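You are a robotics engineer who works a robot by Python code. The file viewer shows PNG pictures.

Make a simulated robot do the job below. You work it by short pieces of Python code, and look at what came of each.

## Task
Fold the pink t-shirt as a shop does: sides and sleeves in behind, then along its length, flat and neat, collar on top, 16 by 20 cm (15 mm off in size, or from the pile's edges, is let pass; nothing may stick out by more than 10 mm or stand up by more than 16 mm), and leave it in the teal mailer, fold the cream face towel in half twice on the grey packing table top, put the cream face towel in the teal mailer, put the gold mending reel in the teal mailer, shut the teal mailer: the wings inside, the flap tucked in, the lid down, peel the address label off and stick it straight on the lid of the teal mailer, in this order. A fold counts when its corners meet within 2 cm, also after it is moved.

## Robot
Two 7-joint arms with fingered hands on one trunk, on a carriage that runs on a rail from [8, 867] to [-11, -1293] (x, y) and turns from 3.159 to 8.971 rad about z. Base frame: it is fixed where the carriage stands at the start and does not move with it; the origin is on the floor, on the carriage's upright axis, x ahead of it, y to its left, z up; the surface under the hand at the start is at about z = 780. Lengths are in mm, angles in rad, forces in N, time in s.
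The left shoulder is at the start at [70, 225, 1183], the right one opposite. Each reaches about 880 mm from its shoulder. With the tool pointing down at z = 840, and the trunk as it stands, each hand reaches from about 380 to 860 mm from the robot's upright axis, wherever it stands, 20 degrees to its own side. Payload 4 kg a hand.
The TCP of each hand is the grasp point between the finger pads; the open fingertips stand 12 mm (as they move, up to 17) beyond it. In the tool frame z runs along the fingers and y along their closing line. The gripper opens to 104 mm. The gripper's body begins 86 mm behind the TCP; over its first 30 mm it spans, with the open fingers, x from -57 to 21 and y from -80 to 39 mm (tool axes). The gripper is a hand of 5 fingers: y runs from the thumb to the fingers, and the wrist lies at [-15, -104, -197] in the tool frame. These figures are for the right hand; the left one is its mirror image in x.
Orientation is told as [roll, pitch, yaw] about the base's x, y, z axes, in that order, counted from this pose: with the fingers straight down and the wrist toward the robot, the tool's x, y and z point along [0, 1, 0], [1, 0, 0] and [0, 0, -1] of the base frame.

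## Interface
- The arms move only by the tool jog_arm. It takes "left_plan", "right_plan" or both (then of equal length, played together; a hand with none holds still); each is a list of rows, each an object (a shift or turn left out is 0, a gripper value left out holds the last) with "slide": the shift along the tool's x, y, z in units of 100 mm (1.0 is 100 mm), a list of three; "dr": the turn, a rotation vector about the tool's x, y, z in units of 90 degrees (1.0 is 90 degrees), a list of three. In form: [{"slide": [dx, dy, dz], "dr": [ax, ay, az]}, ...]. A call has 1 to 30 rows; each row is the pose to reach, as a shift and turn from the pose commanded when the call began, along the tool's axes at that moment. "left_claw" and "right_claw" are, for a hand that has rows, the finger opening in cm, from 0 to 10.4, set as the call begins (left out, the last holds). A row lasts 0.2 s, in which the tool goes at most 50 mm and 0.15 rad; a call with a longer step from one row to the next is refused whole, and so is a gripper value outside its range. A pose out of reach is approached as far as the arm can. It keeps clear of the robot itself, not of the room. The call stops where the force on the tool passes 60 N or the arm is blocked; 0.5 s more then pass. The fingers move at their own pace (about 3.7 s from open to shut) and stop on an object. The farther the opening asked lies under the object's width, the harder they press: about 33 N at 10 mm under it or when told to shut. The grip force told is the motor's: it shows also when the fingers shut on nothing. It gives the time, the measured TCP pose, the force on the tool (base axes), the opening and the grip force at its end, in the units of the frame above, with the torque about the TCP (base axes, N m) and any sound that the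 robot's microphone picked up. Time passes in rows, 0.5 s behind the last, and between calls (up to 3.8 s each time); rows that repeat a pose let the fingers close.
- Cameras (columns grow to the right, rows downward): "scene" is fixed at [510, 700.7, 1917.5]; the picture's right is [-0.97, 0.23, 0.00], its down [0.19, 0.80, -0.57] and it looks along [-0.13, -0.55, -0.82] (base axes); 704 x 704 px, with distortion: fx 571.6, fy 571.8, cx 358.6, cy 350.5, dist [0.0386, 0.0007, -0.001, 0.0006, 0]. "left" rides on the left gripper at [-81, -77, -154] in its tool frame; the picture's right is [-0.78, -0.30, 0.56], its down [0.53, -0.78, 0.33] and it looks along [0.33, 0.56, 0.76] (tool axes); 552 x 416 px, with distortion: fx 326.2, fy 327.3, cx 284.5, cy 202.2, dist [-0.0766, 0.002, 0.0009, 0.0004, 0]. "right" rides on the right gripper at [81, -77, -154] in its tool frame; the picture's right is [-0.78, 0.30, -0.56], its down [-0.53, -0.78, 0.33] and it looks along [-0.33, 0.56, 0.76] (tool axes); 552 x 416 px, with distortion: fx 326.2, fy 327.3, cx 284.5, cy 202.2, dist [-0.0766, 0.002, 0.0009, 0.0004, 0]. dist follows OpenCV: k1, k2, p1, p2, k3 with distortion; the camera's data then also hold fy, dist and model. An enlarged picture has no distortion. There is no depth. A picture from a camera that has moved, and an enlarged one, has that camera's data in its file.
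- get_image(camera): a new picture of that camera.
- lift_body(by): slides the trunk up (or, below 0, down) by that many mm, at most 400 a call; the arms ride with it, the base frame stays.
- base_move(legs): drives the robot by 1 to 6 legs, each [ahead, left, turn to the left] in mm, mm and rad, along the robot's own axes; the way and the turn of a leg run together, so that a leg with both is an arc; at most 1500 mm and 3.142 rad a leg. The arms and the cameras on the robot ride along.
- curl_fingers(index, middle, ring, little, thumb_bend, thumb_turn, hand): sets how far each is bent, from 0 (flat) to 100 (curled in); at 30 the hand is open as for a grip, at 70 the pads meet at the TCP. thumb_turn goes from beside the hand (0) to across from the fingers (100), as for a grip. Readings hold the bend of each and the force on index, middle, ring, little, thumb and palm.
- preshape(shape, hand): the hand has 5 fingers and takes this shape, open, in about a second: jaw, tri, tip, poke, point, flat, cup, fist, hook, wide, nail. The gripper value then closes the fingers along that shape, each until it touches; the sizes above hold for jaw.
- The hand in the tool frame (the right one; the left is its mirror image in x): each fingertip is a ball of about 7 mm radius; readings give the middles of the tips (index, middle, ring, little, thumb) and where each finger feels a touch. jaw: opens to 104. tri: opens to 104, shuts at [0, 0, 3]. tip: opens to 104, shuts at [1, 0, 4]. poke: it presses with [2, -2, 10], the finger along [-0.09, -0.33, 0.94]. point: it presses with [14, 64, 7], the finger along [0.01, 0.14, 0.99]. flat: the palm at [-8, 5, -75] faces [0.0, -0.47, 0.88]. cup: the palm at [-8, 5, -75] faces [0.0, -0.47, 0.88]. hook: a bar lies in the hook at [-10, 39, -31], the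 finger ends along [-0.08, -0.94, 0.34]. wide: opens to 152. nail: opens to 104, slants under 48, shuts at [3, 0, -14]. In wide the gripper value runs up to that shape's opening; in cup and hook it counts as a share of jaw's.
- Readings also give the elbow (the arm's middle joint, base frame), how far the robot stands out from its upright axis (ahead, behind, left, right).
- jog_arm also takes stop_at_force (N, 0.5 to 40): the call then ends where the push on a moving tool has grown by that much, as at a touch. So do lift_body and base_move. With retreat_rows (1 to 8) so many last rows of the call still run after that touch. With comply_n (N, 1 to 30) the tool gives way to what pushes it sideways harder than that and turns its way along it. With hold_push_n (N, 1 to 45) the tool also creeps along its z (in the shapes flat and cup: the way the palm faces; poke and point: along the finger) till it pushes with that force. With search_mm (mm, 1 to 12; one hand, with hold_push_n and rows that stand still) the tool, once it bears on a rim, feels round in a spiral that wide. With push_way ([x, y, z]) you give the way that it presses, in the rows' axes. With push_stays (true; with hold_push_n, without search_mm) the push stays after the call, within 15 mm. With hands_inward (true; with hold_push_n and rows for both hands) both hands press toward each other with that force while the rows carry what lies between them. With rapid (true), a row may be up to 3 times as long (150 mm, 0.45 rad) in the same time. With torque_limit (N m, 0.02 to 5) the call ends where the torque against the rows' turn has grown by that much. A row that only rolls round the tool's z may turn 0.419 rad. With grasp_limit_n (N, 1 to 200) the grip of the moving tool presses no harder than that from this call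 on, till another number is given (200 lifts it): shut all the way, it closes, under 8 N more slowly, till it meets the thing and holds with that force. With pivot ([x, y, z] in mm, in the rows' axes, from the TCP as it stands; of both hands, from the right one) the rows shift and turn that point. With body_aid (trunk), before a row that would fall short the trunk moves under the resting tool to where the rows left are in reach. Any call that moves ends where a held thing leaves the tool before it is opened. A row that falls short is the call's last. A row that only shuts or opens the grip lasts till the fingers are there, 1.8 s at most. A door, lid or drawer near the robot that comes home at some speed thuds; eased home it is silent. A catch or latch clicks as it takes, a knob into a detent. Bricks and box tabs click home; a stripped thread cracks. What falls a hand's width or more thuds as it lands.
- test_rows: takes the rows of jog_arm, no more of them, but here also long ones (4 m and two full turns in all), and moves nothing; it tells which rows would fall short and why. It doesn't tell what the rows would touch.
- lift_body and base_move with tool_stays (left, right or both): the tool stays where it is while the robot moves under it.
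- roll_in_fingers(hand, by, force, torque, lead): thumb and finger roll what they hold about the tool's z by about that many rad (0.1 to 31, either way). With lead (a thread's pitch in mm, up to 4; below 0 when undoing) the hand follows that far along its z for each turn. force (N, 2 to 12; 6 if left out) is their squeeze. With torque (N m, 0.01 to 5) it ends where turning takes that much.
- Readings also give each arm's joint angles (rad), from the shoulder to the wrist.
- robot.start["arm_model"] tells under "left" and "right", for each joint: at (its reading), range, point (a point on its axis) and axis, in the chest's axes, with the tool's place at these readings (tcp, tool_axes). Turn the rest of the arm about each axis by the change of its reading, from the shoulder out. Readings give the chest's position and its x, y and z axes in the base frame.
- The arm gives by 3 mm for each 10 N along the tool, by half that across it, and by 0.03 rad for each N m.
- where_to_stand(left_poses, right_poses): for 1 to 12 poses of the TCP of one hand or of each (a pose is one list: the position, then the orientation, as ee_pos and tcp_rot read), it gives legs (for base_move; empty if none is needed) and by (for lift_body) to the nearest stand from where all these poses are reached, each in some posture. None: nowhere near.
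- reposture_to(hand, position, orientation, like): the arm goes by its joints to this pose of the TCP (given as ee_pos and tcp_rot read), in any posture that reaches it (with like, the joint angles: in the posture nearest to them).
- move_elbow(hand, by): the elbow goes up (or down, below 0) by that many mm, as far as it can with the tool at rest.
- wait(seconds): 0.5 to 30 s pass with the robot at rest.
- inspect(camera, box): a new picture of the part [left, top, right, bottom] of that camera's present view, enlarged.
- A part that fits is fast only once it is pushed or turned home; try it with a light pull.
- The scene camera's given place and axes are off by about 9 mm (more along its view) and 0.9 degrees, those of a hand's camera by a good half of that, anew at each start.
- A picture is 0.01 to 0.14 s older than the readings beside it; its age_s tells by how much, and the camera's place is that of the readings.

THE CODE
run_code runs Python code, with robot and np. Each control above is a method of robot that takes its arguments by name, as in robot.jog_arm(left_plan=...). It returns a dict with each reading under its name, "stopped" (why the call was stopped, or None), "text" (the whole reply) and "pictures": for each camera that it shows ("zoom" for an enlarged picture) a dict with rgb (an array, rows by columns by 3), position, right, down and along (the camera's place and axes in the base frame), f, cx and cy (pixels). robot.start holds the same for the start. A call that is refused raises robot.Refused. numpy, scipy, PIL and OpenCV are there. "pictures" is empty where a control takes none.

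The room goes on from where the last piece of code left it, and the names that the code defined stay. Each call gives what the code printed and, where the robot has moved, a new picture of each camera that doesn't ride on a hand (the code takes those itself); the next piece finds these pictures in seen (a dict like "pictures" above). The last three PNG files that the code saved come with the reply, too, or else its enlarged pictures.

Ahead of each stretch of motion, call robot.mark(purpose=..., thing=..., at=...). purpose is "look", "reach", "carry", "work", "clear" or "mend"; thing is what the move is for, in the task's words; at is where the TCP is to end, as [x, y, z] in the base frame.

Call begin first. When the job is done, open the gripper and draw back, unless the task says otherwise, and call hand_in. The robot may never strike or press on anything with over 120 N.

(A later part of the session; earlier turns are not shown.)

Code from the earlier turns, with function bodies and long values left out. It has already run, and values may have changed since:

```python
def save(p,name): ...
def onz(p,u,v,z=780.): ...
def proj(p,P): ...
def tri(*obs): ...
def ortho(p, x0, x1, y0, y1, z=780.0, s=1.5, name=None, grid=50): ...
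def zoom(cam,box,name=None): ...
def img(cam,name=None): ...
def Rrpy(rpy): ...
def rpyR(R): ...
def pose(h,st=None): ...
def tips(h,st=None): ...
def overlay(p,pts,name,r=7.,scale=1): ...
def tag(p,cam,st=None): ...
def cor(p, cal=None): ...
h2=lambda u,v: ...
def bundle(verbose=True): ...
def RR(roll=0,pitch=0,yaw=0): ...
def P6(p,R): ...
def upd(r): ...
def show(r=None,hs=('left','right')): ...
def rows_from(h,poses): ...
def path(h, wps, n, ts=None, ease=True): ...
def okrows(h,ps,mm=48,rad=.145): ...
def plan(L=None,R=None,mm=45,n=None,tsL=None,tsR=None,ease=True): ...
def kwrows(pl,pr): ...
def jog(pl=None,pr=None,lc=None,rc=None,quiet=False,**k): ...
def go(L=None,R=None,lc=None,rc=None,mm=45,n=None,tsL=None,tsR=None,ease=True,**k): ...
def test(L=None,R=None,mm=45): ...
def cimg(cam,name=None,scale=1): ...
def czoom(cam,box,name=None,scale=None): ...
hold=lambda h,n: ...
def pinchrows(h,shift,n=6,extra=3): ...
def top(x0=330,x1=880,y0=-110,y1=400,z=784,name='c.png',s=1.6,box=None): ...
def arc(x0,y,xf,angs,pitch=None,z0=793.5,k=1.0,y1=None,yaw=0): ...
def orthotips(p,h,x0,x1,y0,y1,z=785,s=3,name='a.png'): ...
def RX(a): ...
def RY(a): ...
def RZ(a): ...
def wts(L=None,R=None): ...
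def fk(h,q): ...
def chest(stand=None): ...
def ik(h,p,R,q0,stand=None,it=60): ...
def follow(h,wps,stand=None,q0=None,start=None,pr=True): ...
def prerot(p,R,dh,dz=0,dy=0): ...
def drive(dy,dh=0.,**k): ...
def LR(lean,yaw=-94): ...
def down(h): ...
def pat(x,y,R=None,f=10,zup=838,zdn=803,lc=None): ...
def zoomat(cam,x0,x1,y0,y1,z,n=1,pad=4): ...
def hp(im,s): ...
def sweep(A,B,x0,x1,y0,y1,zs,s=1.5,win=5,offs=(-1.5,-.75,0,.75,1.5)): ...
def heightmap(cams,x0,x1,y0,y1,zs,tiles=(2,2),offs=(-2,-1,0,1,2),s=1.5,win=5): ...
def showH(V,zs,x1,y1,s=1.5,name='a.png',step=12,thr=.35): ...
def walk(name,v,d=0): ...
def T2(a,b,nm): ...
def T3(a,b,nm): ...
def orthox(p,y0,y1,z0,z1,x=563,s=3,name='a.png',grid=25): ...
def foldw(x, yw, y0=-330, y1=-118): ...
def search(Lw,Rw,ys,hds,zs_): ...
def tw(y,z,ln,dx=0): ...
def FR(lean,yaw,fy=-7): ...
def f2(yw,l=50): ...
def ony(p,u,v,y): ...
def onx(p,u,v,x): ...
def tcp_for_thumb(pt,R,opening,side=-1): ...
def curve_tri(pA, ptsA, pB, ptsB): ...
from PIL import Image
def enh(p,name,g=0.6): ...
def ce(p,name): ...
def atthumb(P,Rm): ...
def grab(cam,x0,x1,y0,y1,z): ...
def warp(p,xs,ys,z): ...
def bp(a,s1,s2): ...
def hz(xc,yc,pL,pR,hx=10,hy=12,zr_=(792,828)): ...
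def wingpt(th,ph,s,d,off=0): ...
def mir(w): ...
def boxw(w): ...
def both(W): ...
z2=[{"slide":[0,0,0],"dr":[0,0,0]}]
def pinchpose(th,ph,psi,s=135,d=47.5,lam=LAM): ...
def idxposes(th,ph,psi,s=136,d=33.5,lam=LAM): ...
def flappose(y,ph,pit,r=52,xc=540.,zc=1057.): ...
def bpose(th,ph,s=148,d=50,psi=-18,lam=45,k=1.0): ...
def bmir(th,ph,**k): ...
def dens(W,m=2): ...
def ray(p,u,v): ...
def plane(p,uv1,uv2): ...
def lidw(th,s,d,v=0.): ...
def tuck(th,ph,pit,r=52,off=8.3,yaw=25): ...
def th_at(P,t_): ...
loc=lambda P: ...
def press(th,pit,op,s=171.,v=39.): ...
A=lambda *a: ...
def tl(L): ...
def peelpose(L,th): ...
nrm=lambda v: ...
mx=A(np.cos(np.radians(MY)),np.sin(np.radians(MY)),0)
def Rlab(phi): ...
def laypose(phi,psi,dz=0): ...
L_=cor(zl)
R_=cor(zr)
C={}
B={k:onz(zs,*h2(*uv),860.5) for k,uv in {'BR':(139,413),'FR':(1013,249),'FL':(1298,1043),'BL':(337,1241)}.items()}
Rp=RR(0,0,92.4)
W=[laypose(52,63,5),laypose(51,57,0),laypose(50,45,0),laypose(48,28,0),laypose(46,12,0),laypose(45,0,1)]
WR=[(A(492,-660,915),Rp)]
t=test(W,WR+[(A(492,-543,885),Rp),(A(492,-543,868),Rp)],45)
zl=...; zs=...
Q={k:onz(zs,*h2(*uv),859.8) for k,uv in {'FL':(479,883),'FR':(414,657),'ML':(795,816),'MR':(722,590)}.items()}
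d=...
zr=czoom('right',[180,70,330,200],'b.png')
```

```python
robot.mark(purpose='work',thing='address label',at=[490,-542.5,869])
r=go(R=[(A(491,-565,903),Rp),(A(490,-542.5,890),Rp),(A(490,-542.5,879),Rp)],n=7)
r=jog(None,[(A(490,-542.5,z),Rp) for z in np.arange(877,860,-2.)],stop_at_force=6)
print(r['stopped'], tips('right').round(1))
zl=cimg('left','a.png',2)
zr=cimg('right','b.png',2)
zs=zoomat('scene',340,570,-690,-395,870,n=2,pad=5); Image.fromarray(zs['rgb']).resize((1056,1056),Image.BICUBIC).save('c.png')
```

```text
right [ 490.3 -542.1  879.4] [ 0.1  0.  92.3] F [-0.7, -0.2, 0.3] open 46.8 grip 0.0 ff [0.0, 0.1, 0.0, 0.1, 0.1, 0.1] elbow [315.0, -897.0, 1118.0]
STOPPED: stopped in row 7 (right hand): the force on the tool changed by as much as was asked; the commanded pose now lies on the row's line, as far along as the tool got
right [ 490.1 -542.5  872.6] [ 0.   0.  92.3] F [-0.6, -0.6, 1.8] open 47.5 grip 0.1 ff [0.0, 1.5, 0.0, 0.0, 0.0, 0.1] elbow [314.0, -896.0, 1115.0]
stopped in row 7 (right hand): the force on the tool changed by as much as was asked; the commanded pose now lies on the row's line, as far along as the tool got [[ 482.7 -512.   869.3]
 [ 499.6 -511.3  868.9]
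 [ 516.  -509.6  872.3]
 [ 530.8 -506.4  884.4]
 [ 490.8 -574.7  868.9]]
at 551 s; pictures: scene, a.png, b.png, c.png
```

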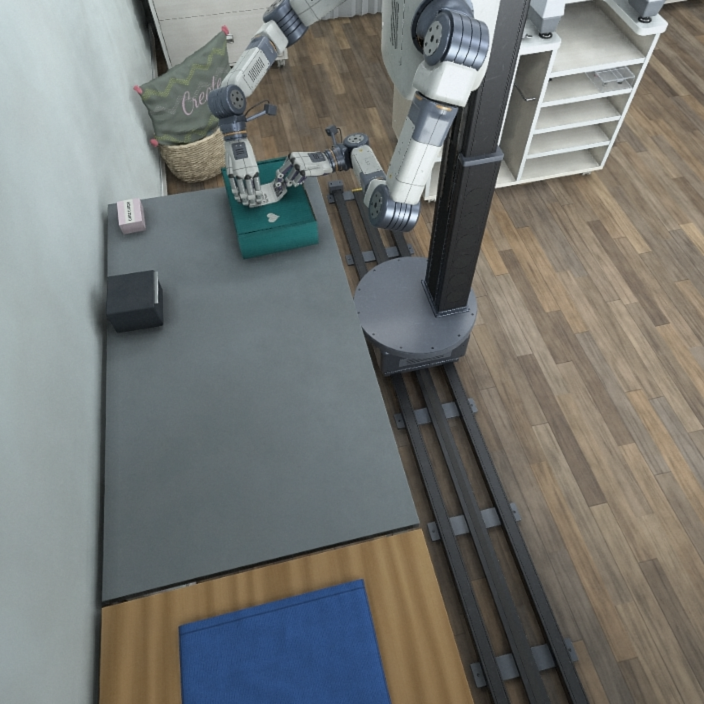

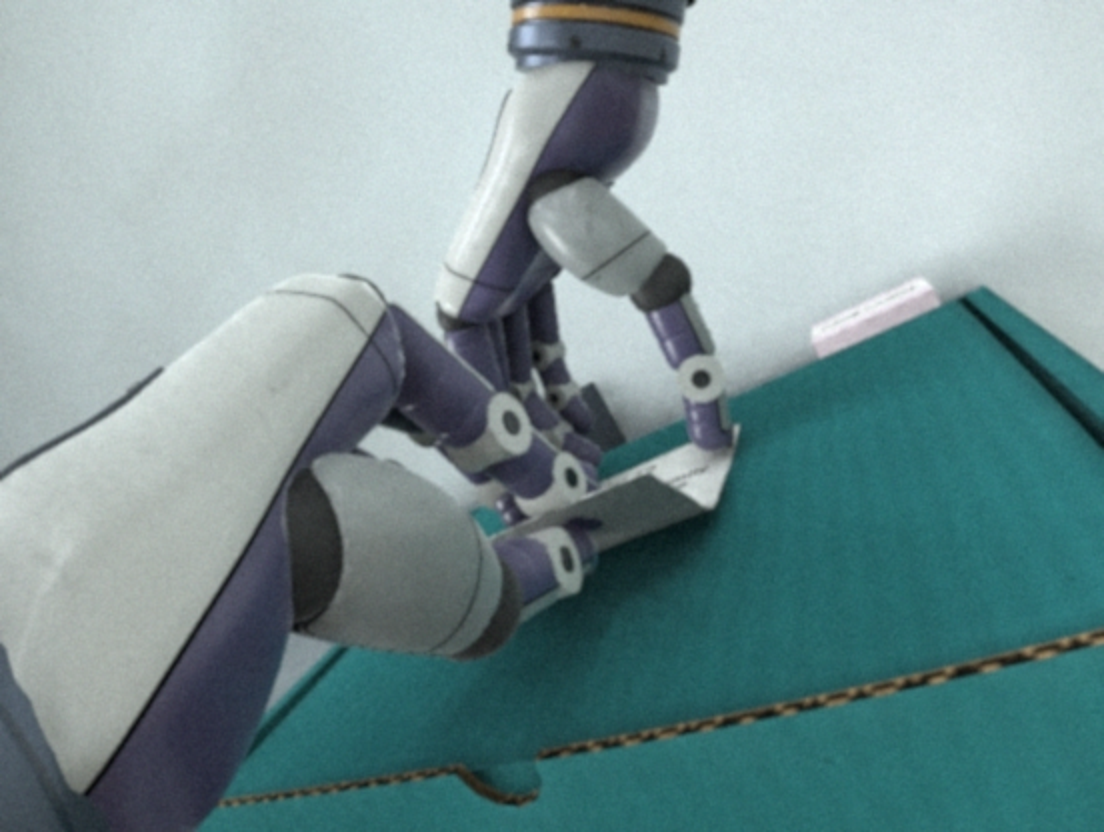

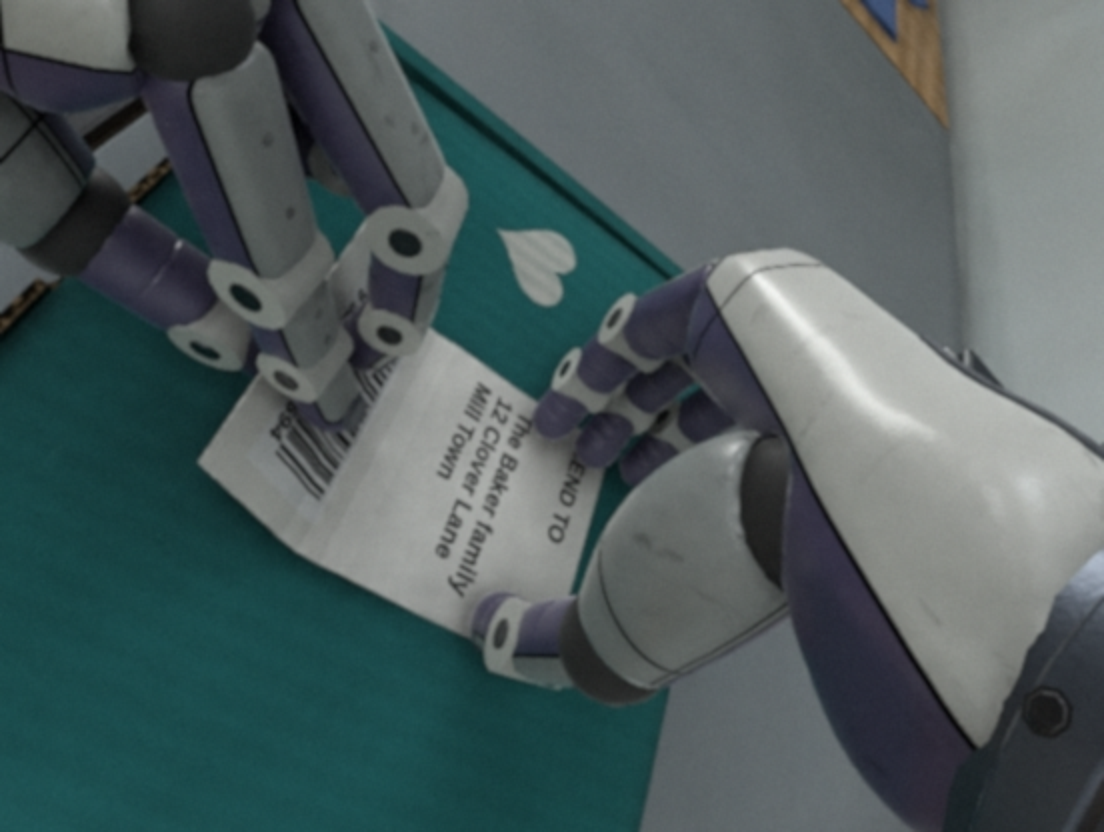

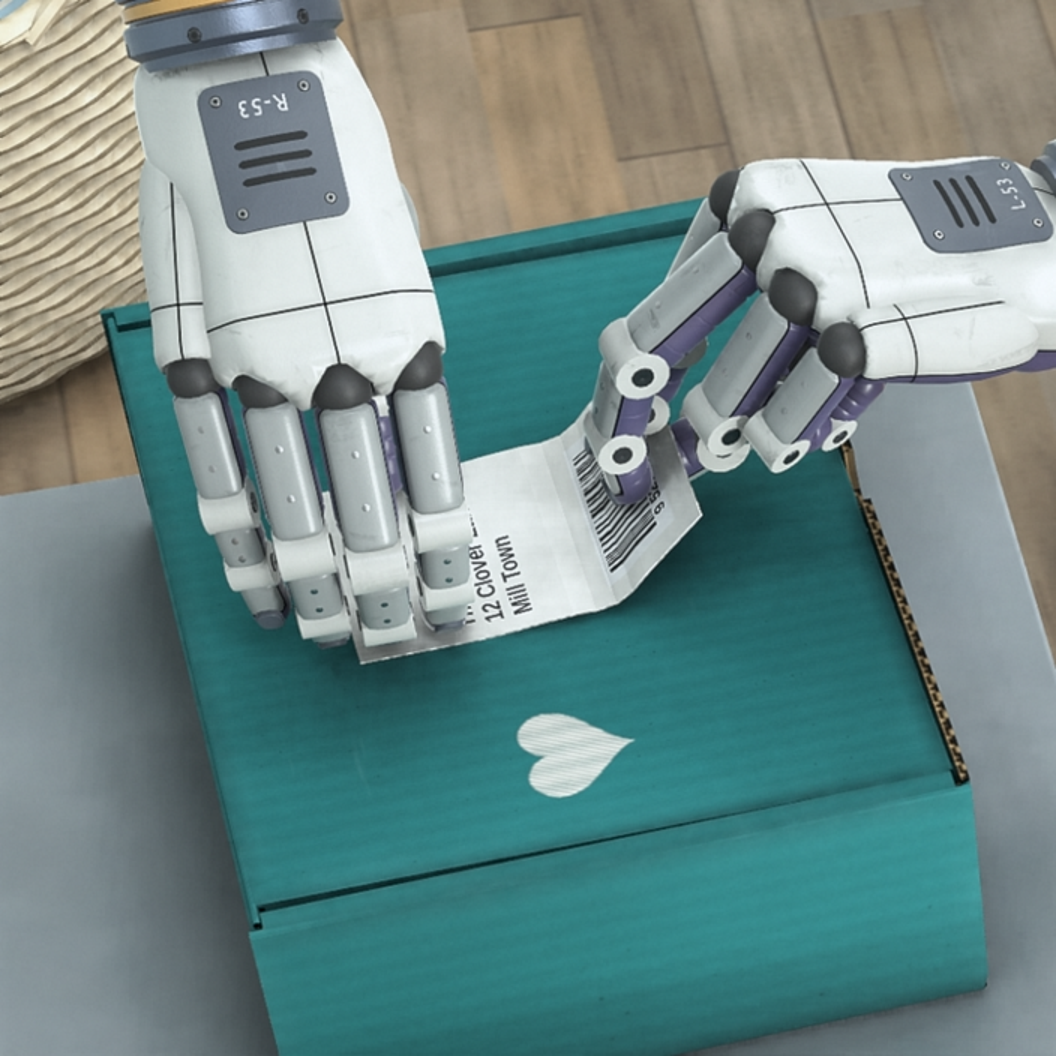

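```python
r=upd(robot.jog_arm(right_plan=z2*5,hold_push_n=8,push_stays=True)); show(r,['right'])
robot.mark(purpose='clear',thing='address label',at=[372,-548,896])
q,Q=laypose(45,0,1)
rows=[(q+A(0,0,0.5),Q),(q+A(0,0,1),Q),(q+A(-2,0,1.5),Q),(q+A(-9,-.4,2),Q),(q+A(-19,-.8,2),Q),(q+A(-30,-1.2,3),Q),(q+A(-40,-1.6,8),Q),(q+A(-46,-1.8,16),Q)]
r=jog(rows,None,lc=13)
show(r,['right'])
zl=cimg('left','a.png',2)
zr=cimg('right','b.png',2)
zs=zoomat('scene',340,570,-690,-395,870,n=2,pad=5); Image.fromarray(zs['rgb']).resize((1056,1056),Image.BICUBIC).save('c.png')
```

```text
right [ 490.1 -542.5  872.3] [-0.3 -0.3 92.3] F [-1.3, -0.8, 8.1] open 48.2 grip 0.0 ff [0.0, 3.9, 0.0, 0.1, 4.0, 0.0] elbow [313.0, -897.0, 1114.0]
left [ 372.  -547.9  896. ] [ -9.8 -48.2  18.1] F [-0.1, 1.5, -1.4] open 12.5 grip 0.0 ff [0.0, 0.1, 0.0, 0.0, 0.0, 0.0] elbow [145.0, -250.0, 989.0]
right [ 489.3 -541.1  872.5] [-0.2 -0.3 92.2] F [-1.9, -0.3, 8.6] open 48.2 grip 0.0 ff [0.0, 4.0, 0.0, 0.1, 4.5, 0.0] elbow [313.0, -896.0, 1114.0]
at 555 s; pictures: scene, a.png, b.png, c.png
```

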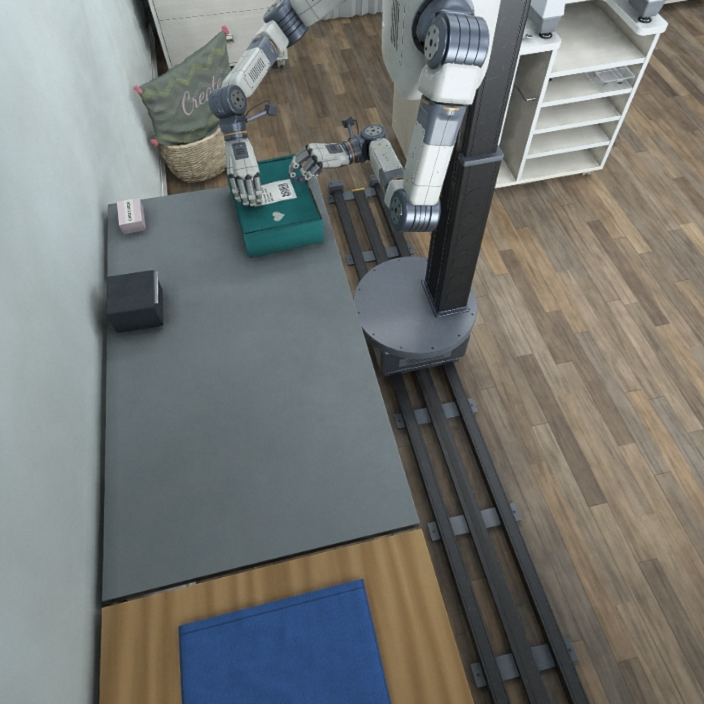

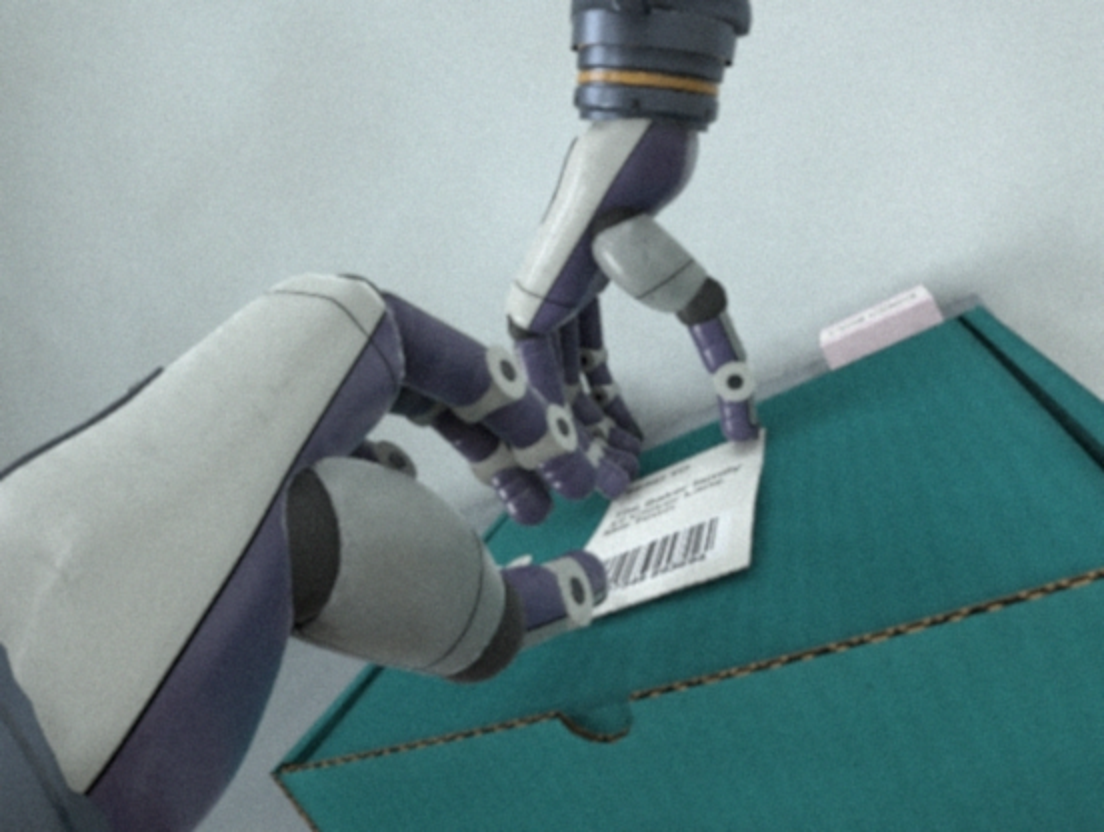

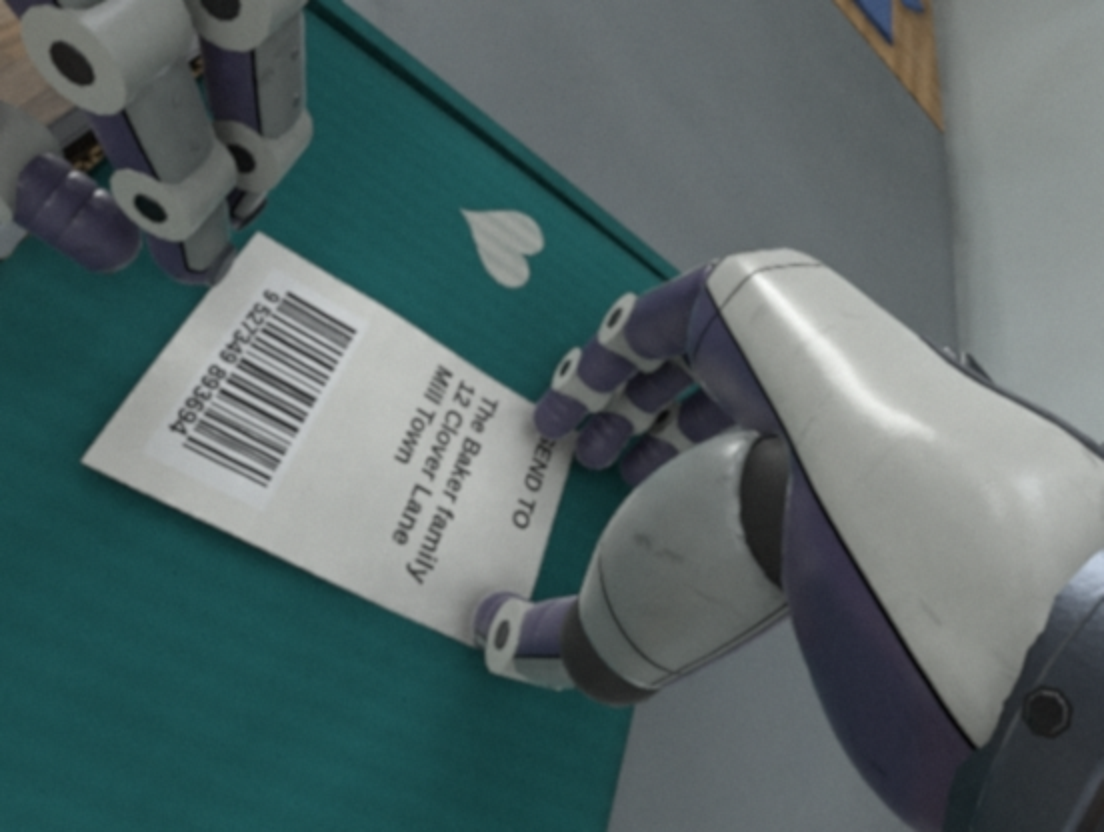

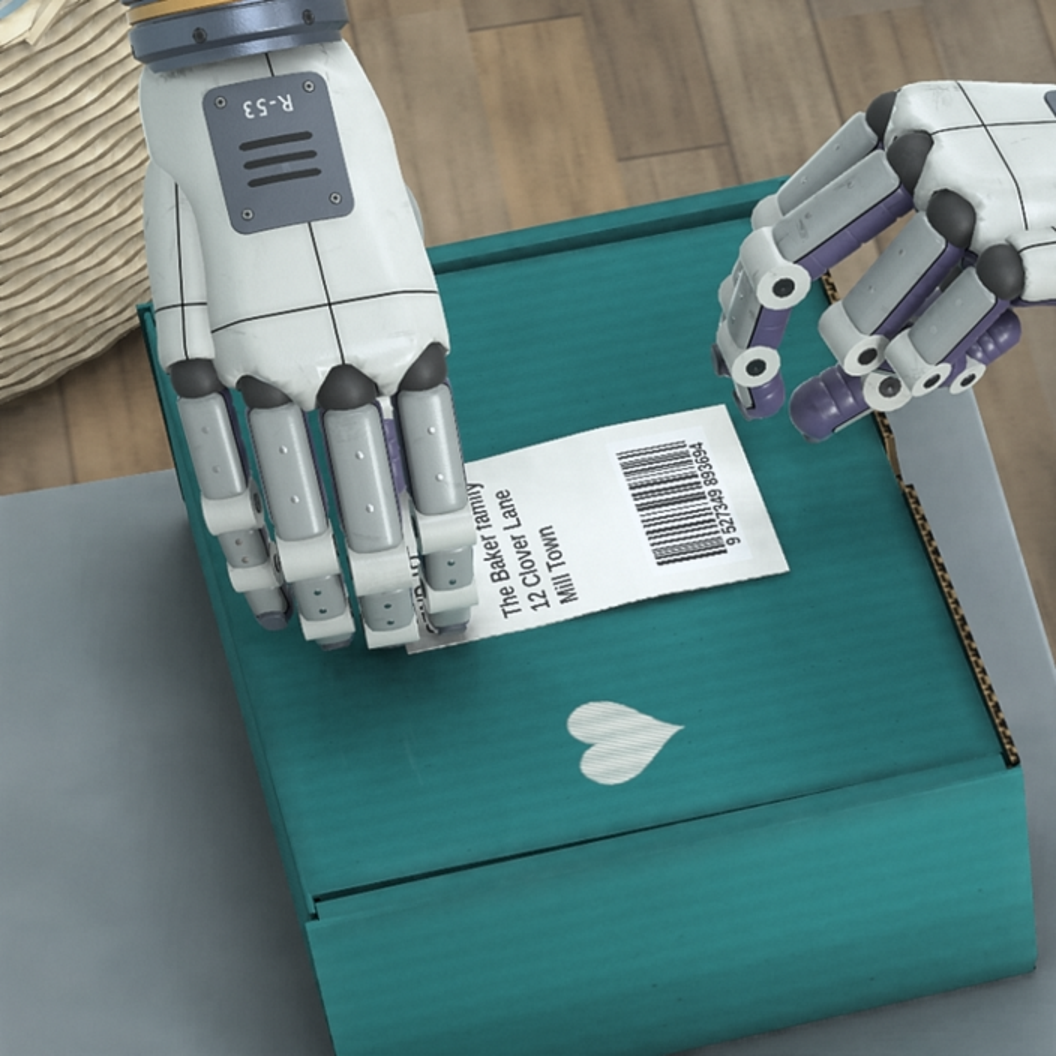

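```python
k=704/1056; hk=lambda u,v:((u+.5)*k-.5,(v+.5)*k-.5)
for n_,uv in {'BR':(138,305),'FL':(1021,768),'BL':(305,921),'heart tip':(684,727),'lFL':(408,654),'lNL':(790,571),'lNR':(724,404)}.items(): print(n_,onz(zs,*hk(*uv),860.5).round(1))
zl=czoom('left',[270,195,410,320],'a.png')
zr=czoom('right',[30,100,310,330],'b.png')
zs=zoomat('scene',375,505,-590,-500,860,n=3,pad=2); Image.fromarray(zs['rgb']).resize((1408,1408),Image.BICUBIC).save('c.png')
```

```text
BR [ 553.8 -677.3  860.5]
FL [ 332.8 -412.7  860.5]
BL [ 538.5 -402.   860.5]
heart tip [ 422.9 -452.8  860.5]
lFL [ 495.4 -502.4  860.5]
lNL [ 381.6 -510.1  860.5]
lNR [ 387.5 -587.9  860.5]
at 555 s; pictures: a.png, b.png, c.png
```

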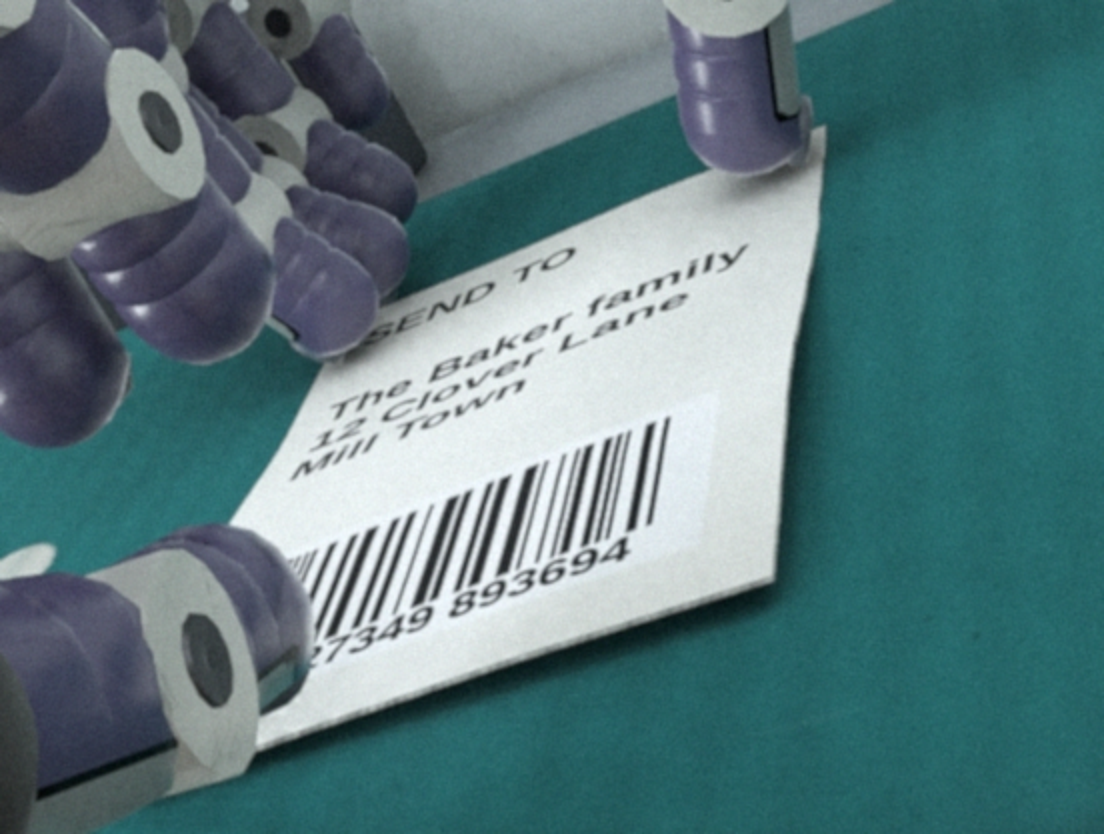

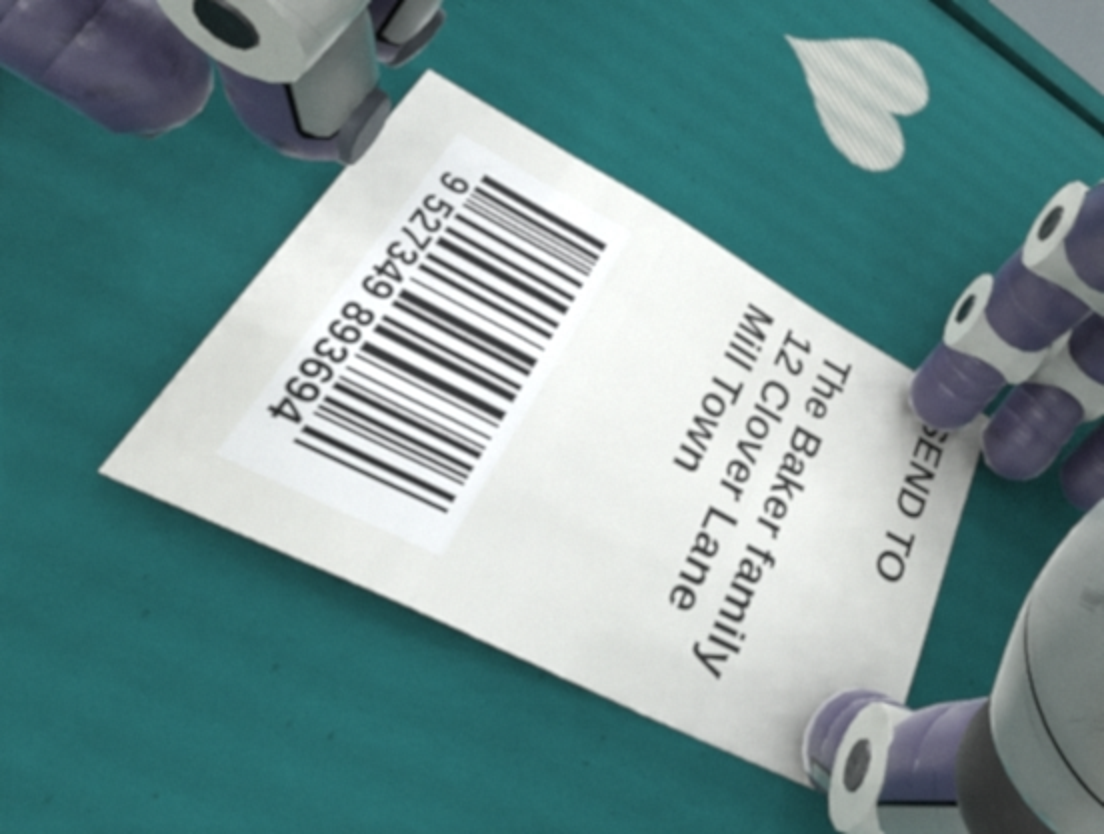

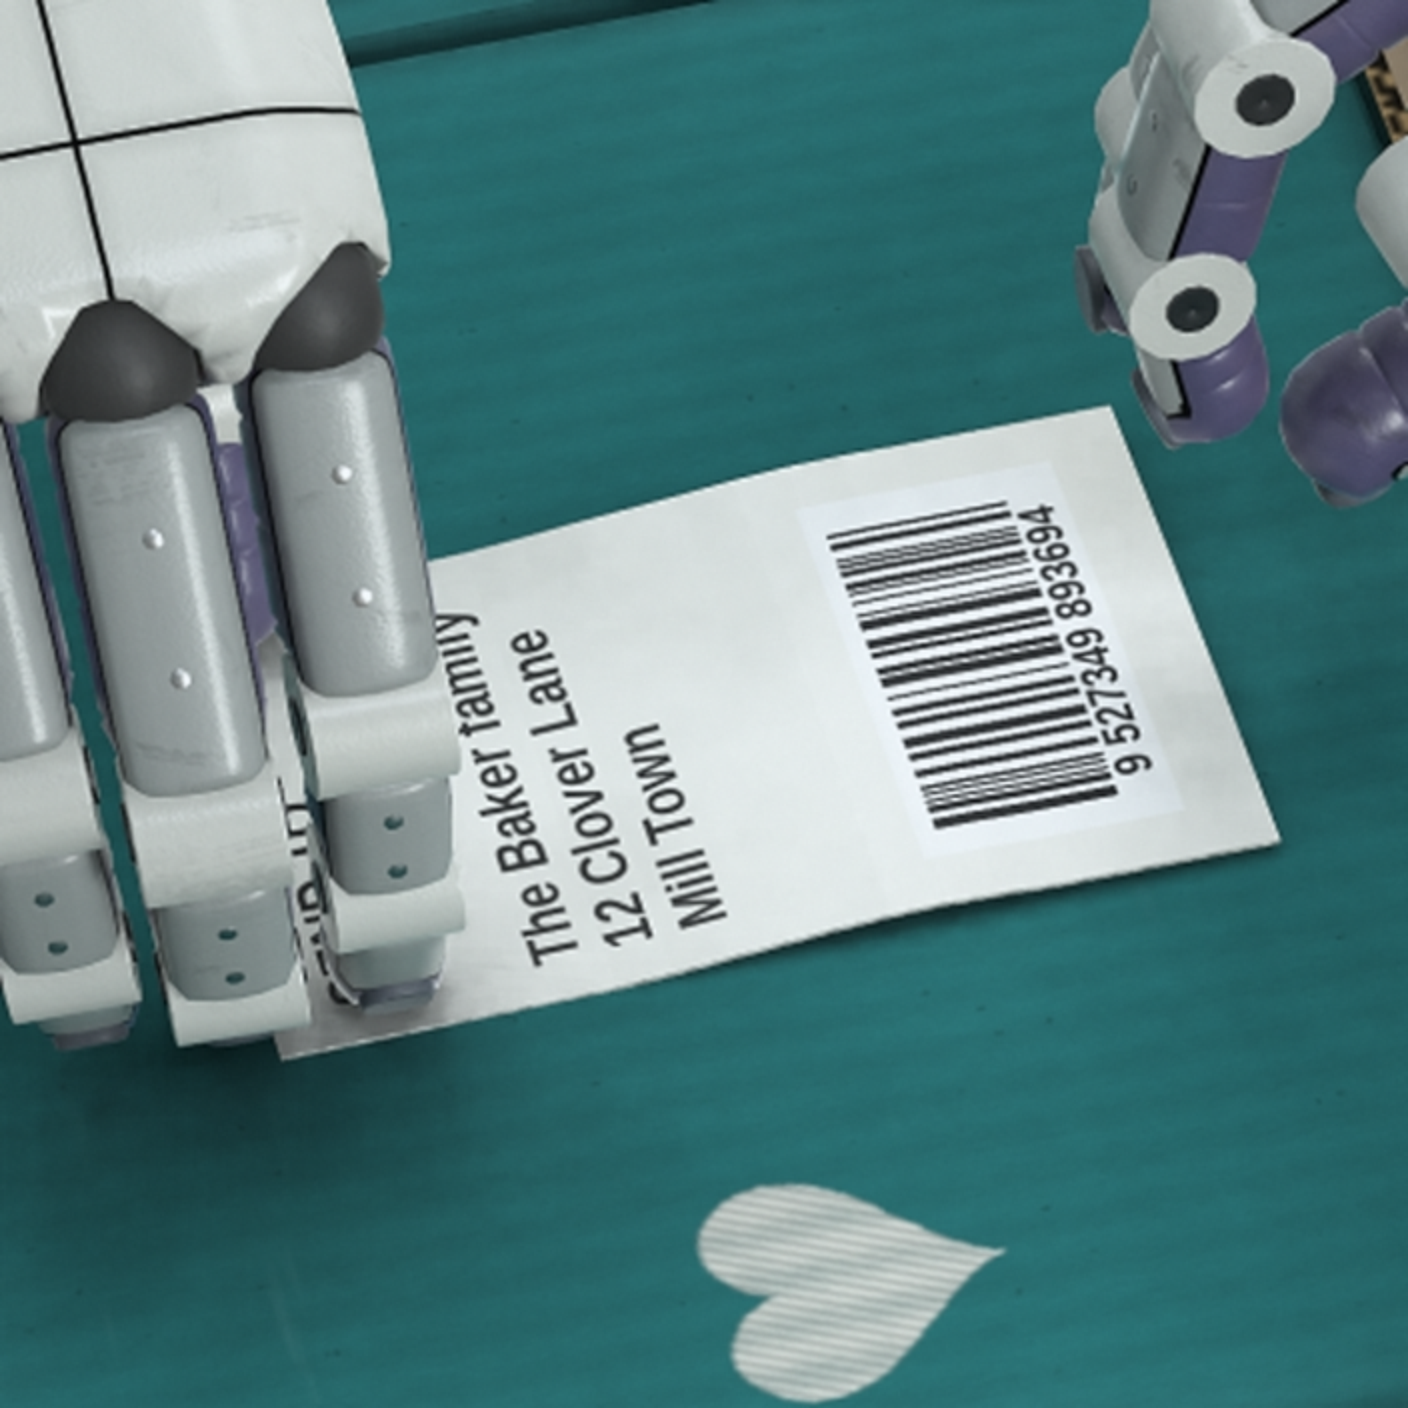

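```python
MY=3.1; mx=A(np.cos(np.radians(MY)),np.sin(np.radians(MY)),0); my=A(-mx[1],mx[0],0)
Rp=RR(0,0,90+MY)
F0=A(495.4,-502.4,0)-38*my     # middle of the far edge
st=lambda s,dz=0:(F0-s*mx+A(0,0,872.4-0.019*s+dz),Rp)
WL=[(A(368,-535,930),Rlab(50)),(A(410,-420,955),RR(0,-32,-20)),(A(470,-320,945),RR(0,-25,-55))]
t=test(WL,[st(8,6),st(108,6)],45)
if 'every row' in t['text']:
    robot.mark(purpose='work',thing='address label',at=list(st(9)[0]))
    pl,_=plan(WL,None,45,n=14)
    pr=[st(8,3)]+[st(9,6)]*10+[st(9,4),st(9,2),st(9,0)]
    p0=pose('right')
    r=jog(pl[:1],pr[:1]+[],quiet=True) if False else None
    r=jog(pl,pr,lc=50,rc=3)
    r=upd(robot.jog_arm(right_plan=z2*11,right_claw=5.4,hold_push_n=7)); show(r,['right'])
    zl=cimg('left','a.png',2)
    zr=cimg('right','b.png',2)
    zs=zoomat('scene',340,570,-690,-395,870,n=2,pad=5); Image.fromarray(zs['rgb']).resize((1056,1056),Image.BICUBIC).save('c.png')
```

```text
12 every row is in reach
left fingertips at the last pose, as now bent (base frame): [[472.0, -336.0, 946.0], [486.0, -328.0, 946.0], [475.0, -282.0, 991.0], [482.0, -272.0, 997.0], [464.0, -310.0, 935.0]]
right fingertips at the last pose, as now bent (base frame): [[383.0, -518.0, 868.0], [400.0, -517.0, 868.0], [415.0, -515.0, 871.0], [430.0, -512.0, 884.0], [393.0, -580.0, 869.0]]
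left [ 471.4 -320.7  944.6] [ -0.1 -25.2 -55. ] F [-0.5, 0.0, -0.8] open 49.4 grip 0.1 ff [0.1, 0.0, 0.1, 0.1, 0.0, 0.1] elbow [150.0, -4.0, 1229.0]
right [ 489.8 -542.1  872.8] [-0.2  0.2 93.2] F [-0.5, -1.5, 9.4] open 1.9 grip 0.0 ff [0.7, 0.0, 0.0, 0.0, 8.6, 0.0] elbow [315.0, -894.0, 1115.0]
right [ 488.8 -540.   872.1] [-0.1  0.  93.3] F [-1.6, 1.4, 6.5] open 51.1 grip 1.0 ff [1.8, 4.4, 0.0, 0.1, 1.7, 0.0] elbow [314.0, -894.0, 1114.0]
at 562 s; pictures: scene, a.png, b.png, c.png
```

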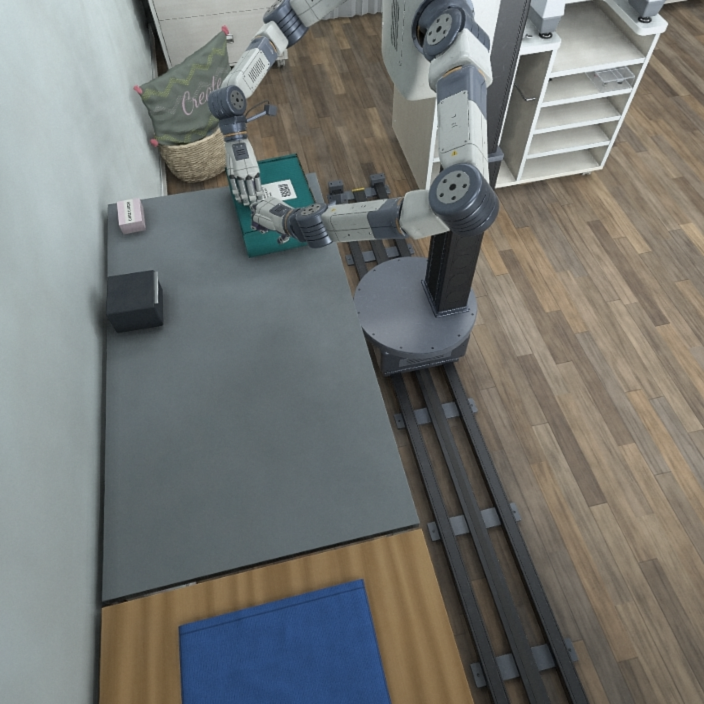

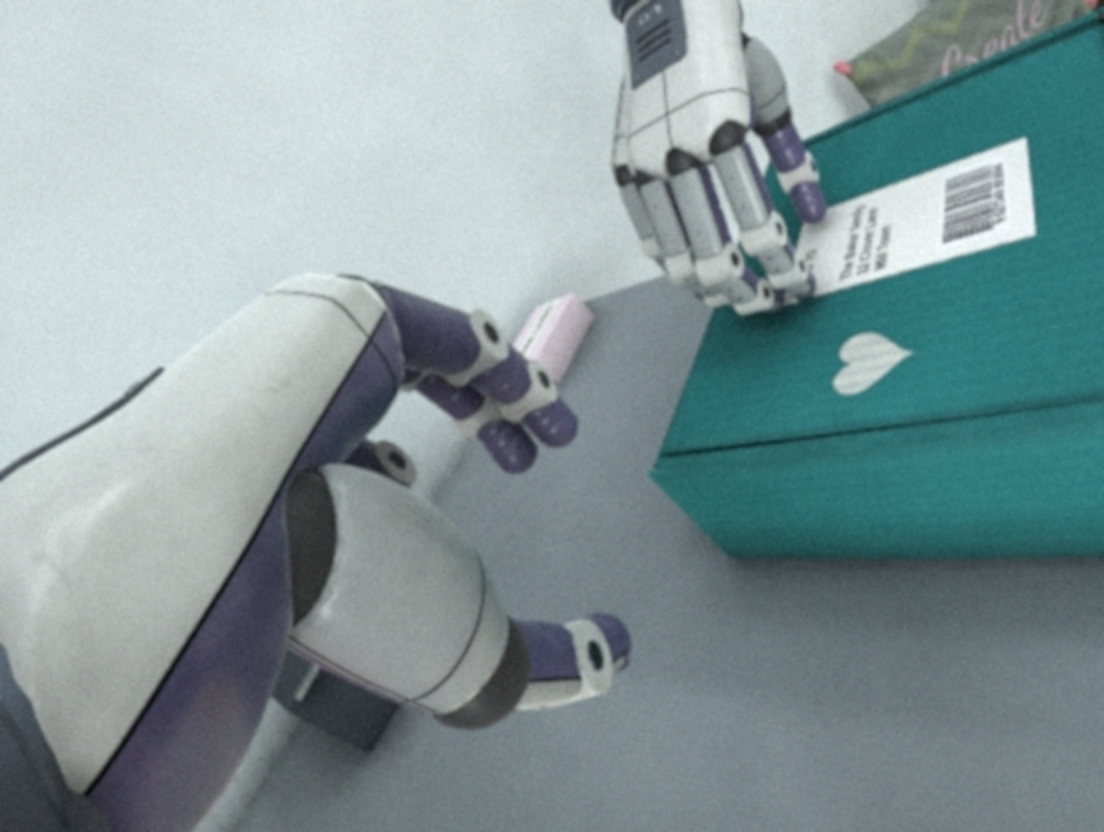

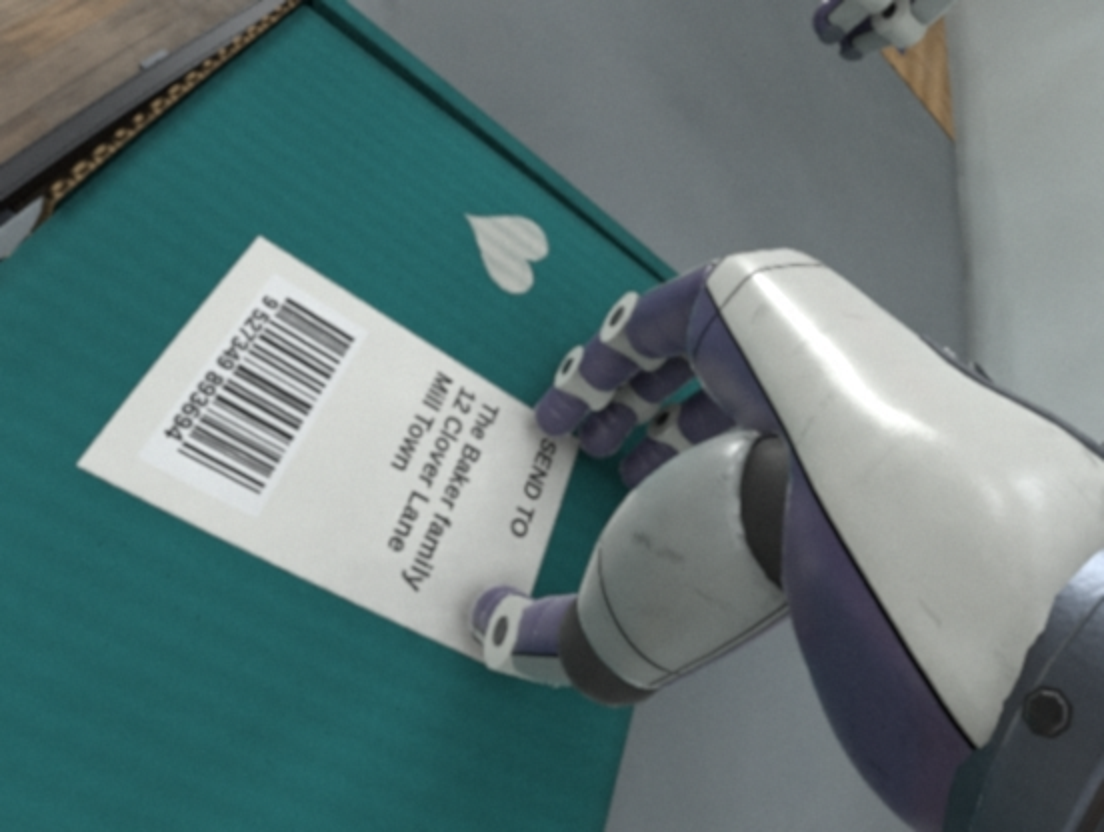

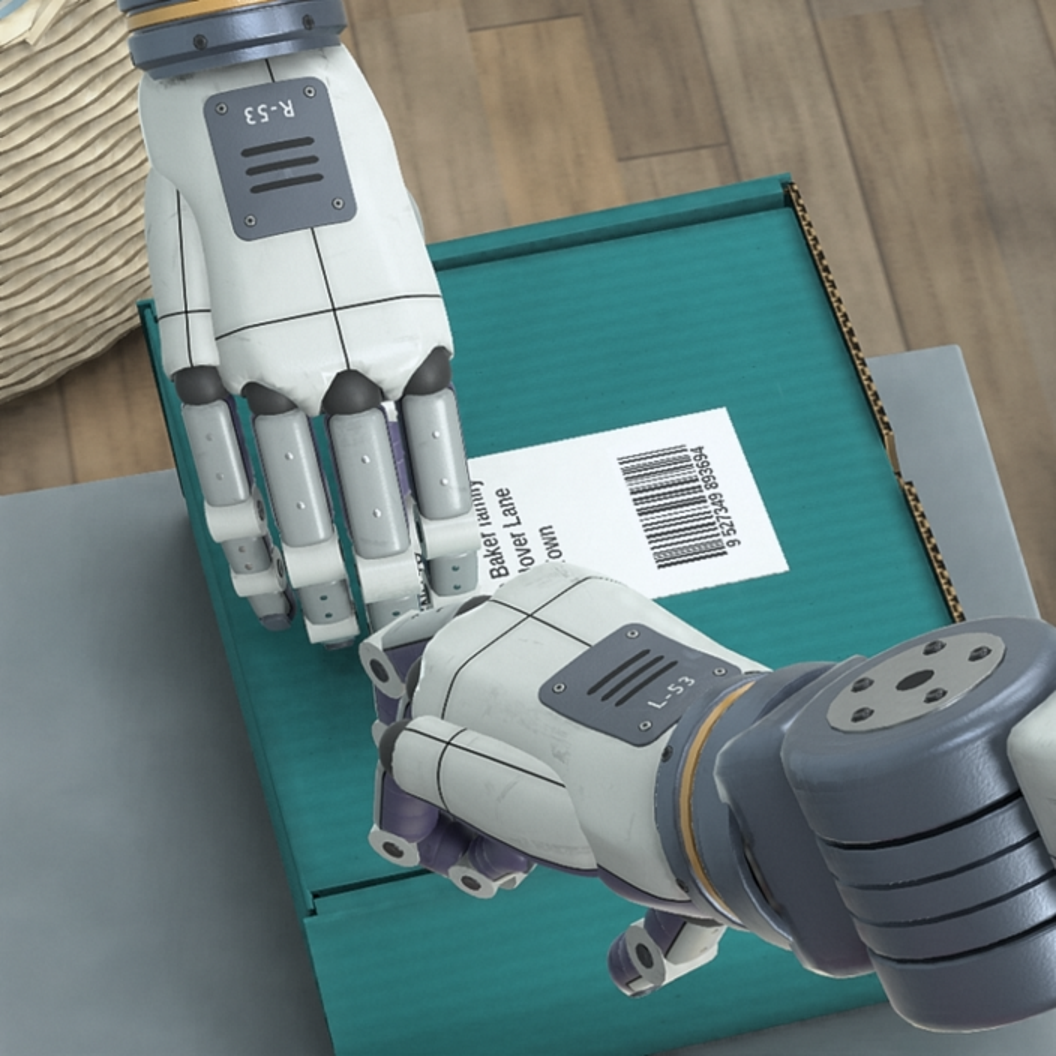

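```python
zl=czoom('left',[385,55,530,165],'a.png')
zr=czoom('right',[30,100,310,335],'b.png')
```

```text
at 562 s; pictures: a.png, b.png
```

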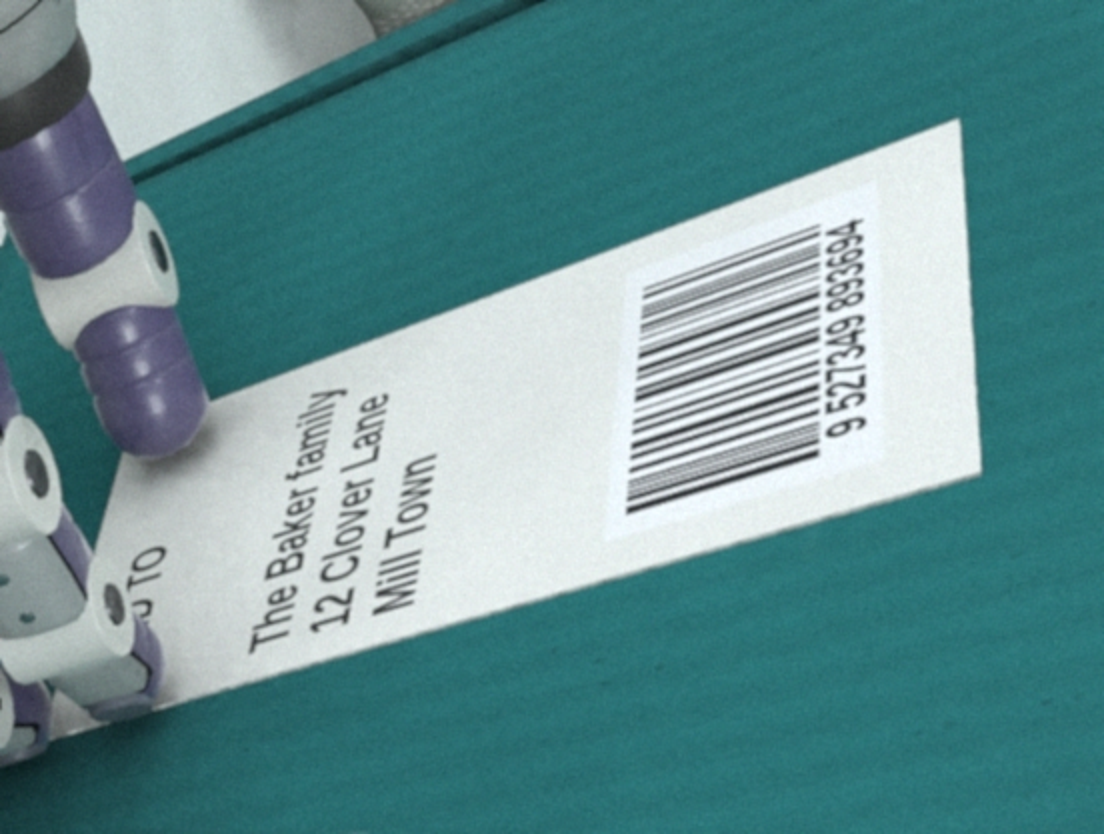

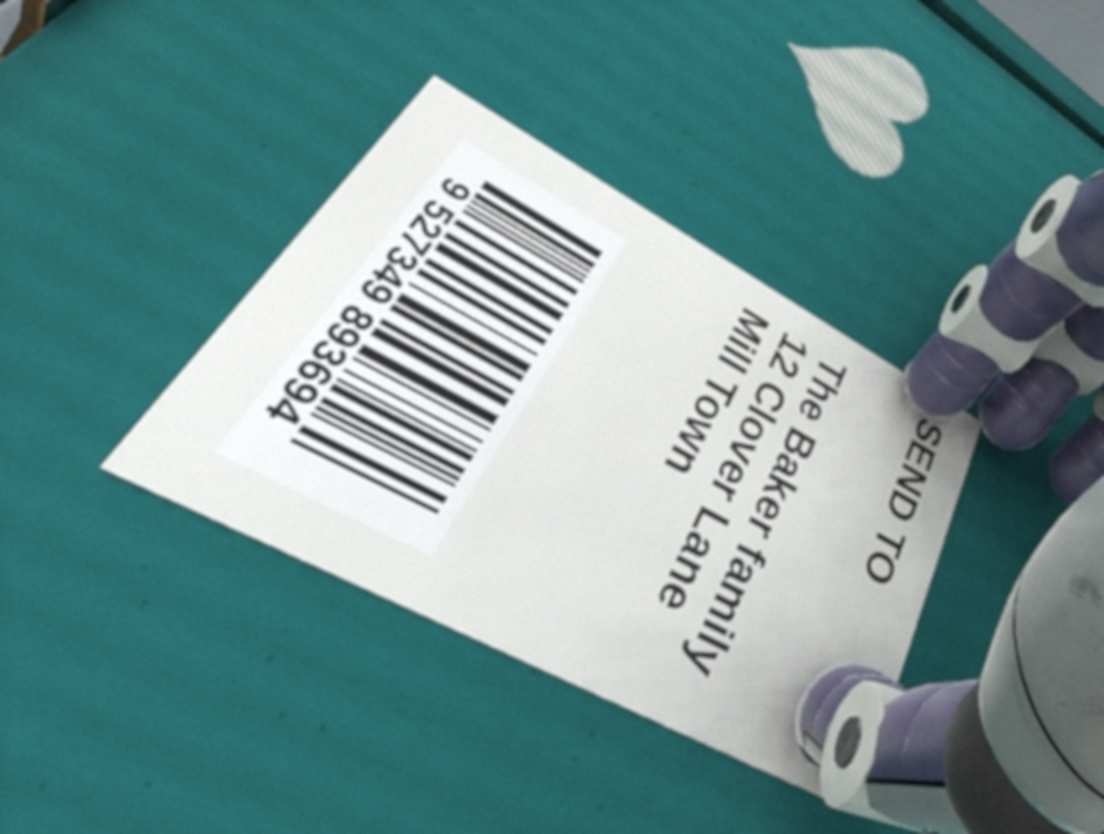

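```python
s0=9
for s in (57,103):
    robot.mark(purpose='work',thing='address label',at=list(st(s)[0]))
    n=10
    pr=[]
    for i in range(1,n+1):
        u=np.clip((i-1)/(n-3),0,1); u=u*u*(3-2*u)
        pr.append(st(s0+(s-s0)*u,[4,7,7,7,7,7,7,5,2.5,0.6][i-1]))
    r=jog(None,pr,rc=6)
    if r['stopped']: break
    r=upd(robot.jog_arm(right_plan=z2*10,right_claw=5.4,hold_push_n=6)); show(r,['right'])
    if r['stopped']: break
    s0=s
zl=cimg('left','a.png',2)
zr=cimg('right','b.png',2)
```

```text
STOPPED: stopped in row 4 (right hand): the held thing left the tool; the commanded pose is now the measured one
right [ 476.4 -544.1  875.3] [-0.1  0.1 93.2] F [-0.4, -0.3, 0.0] open 33.3 grip 0.0 ff [0.1, 0.0, 0.0, 0.1, 0.0, 0.1] elbow [309.0, -904.0, 1114.0]
at 563 s; pictures: scene, a.png, b.png
```

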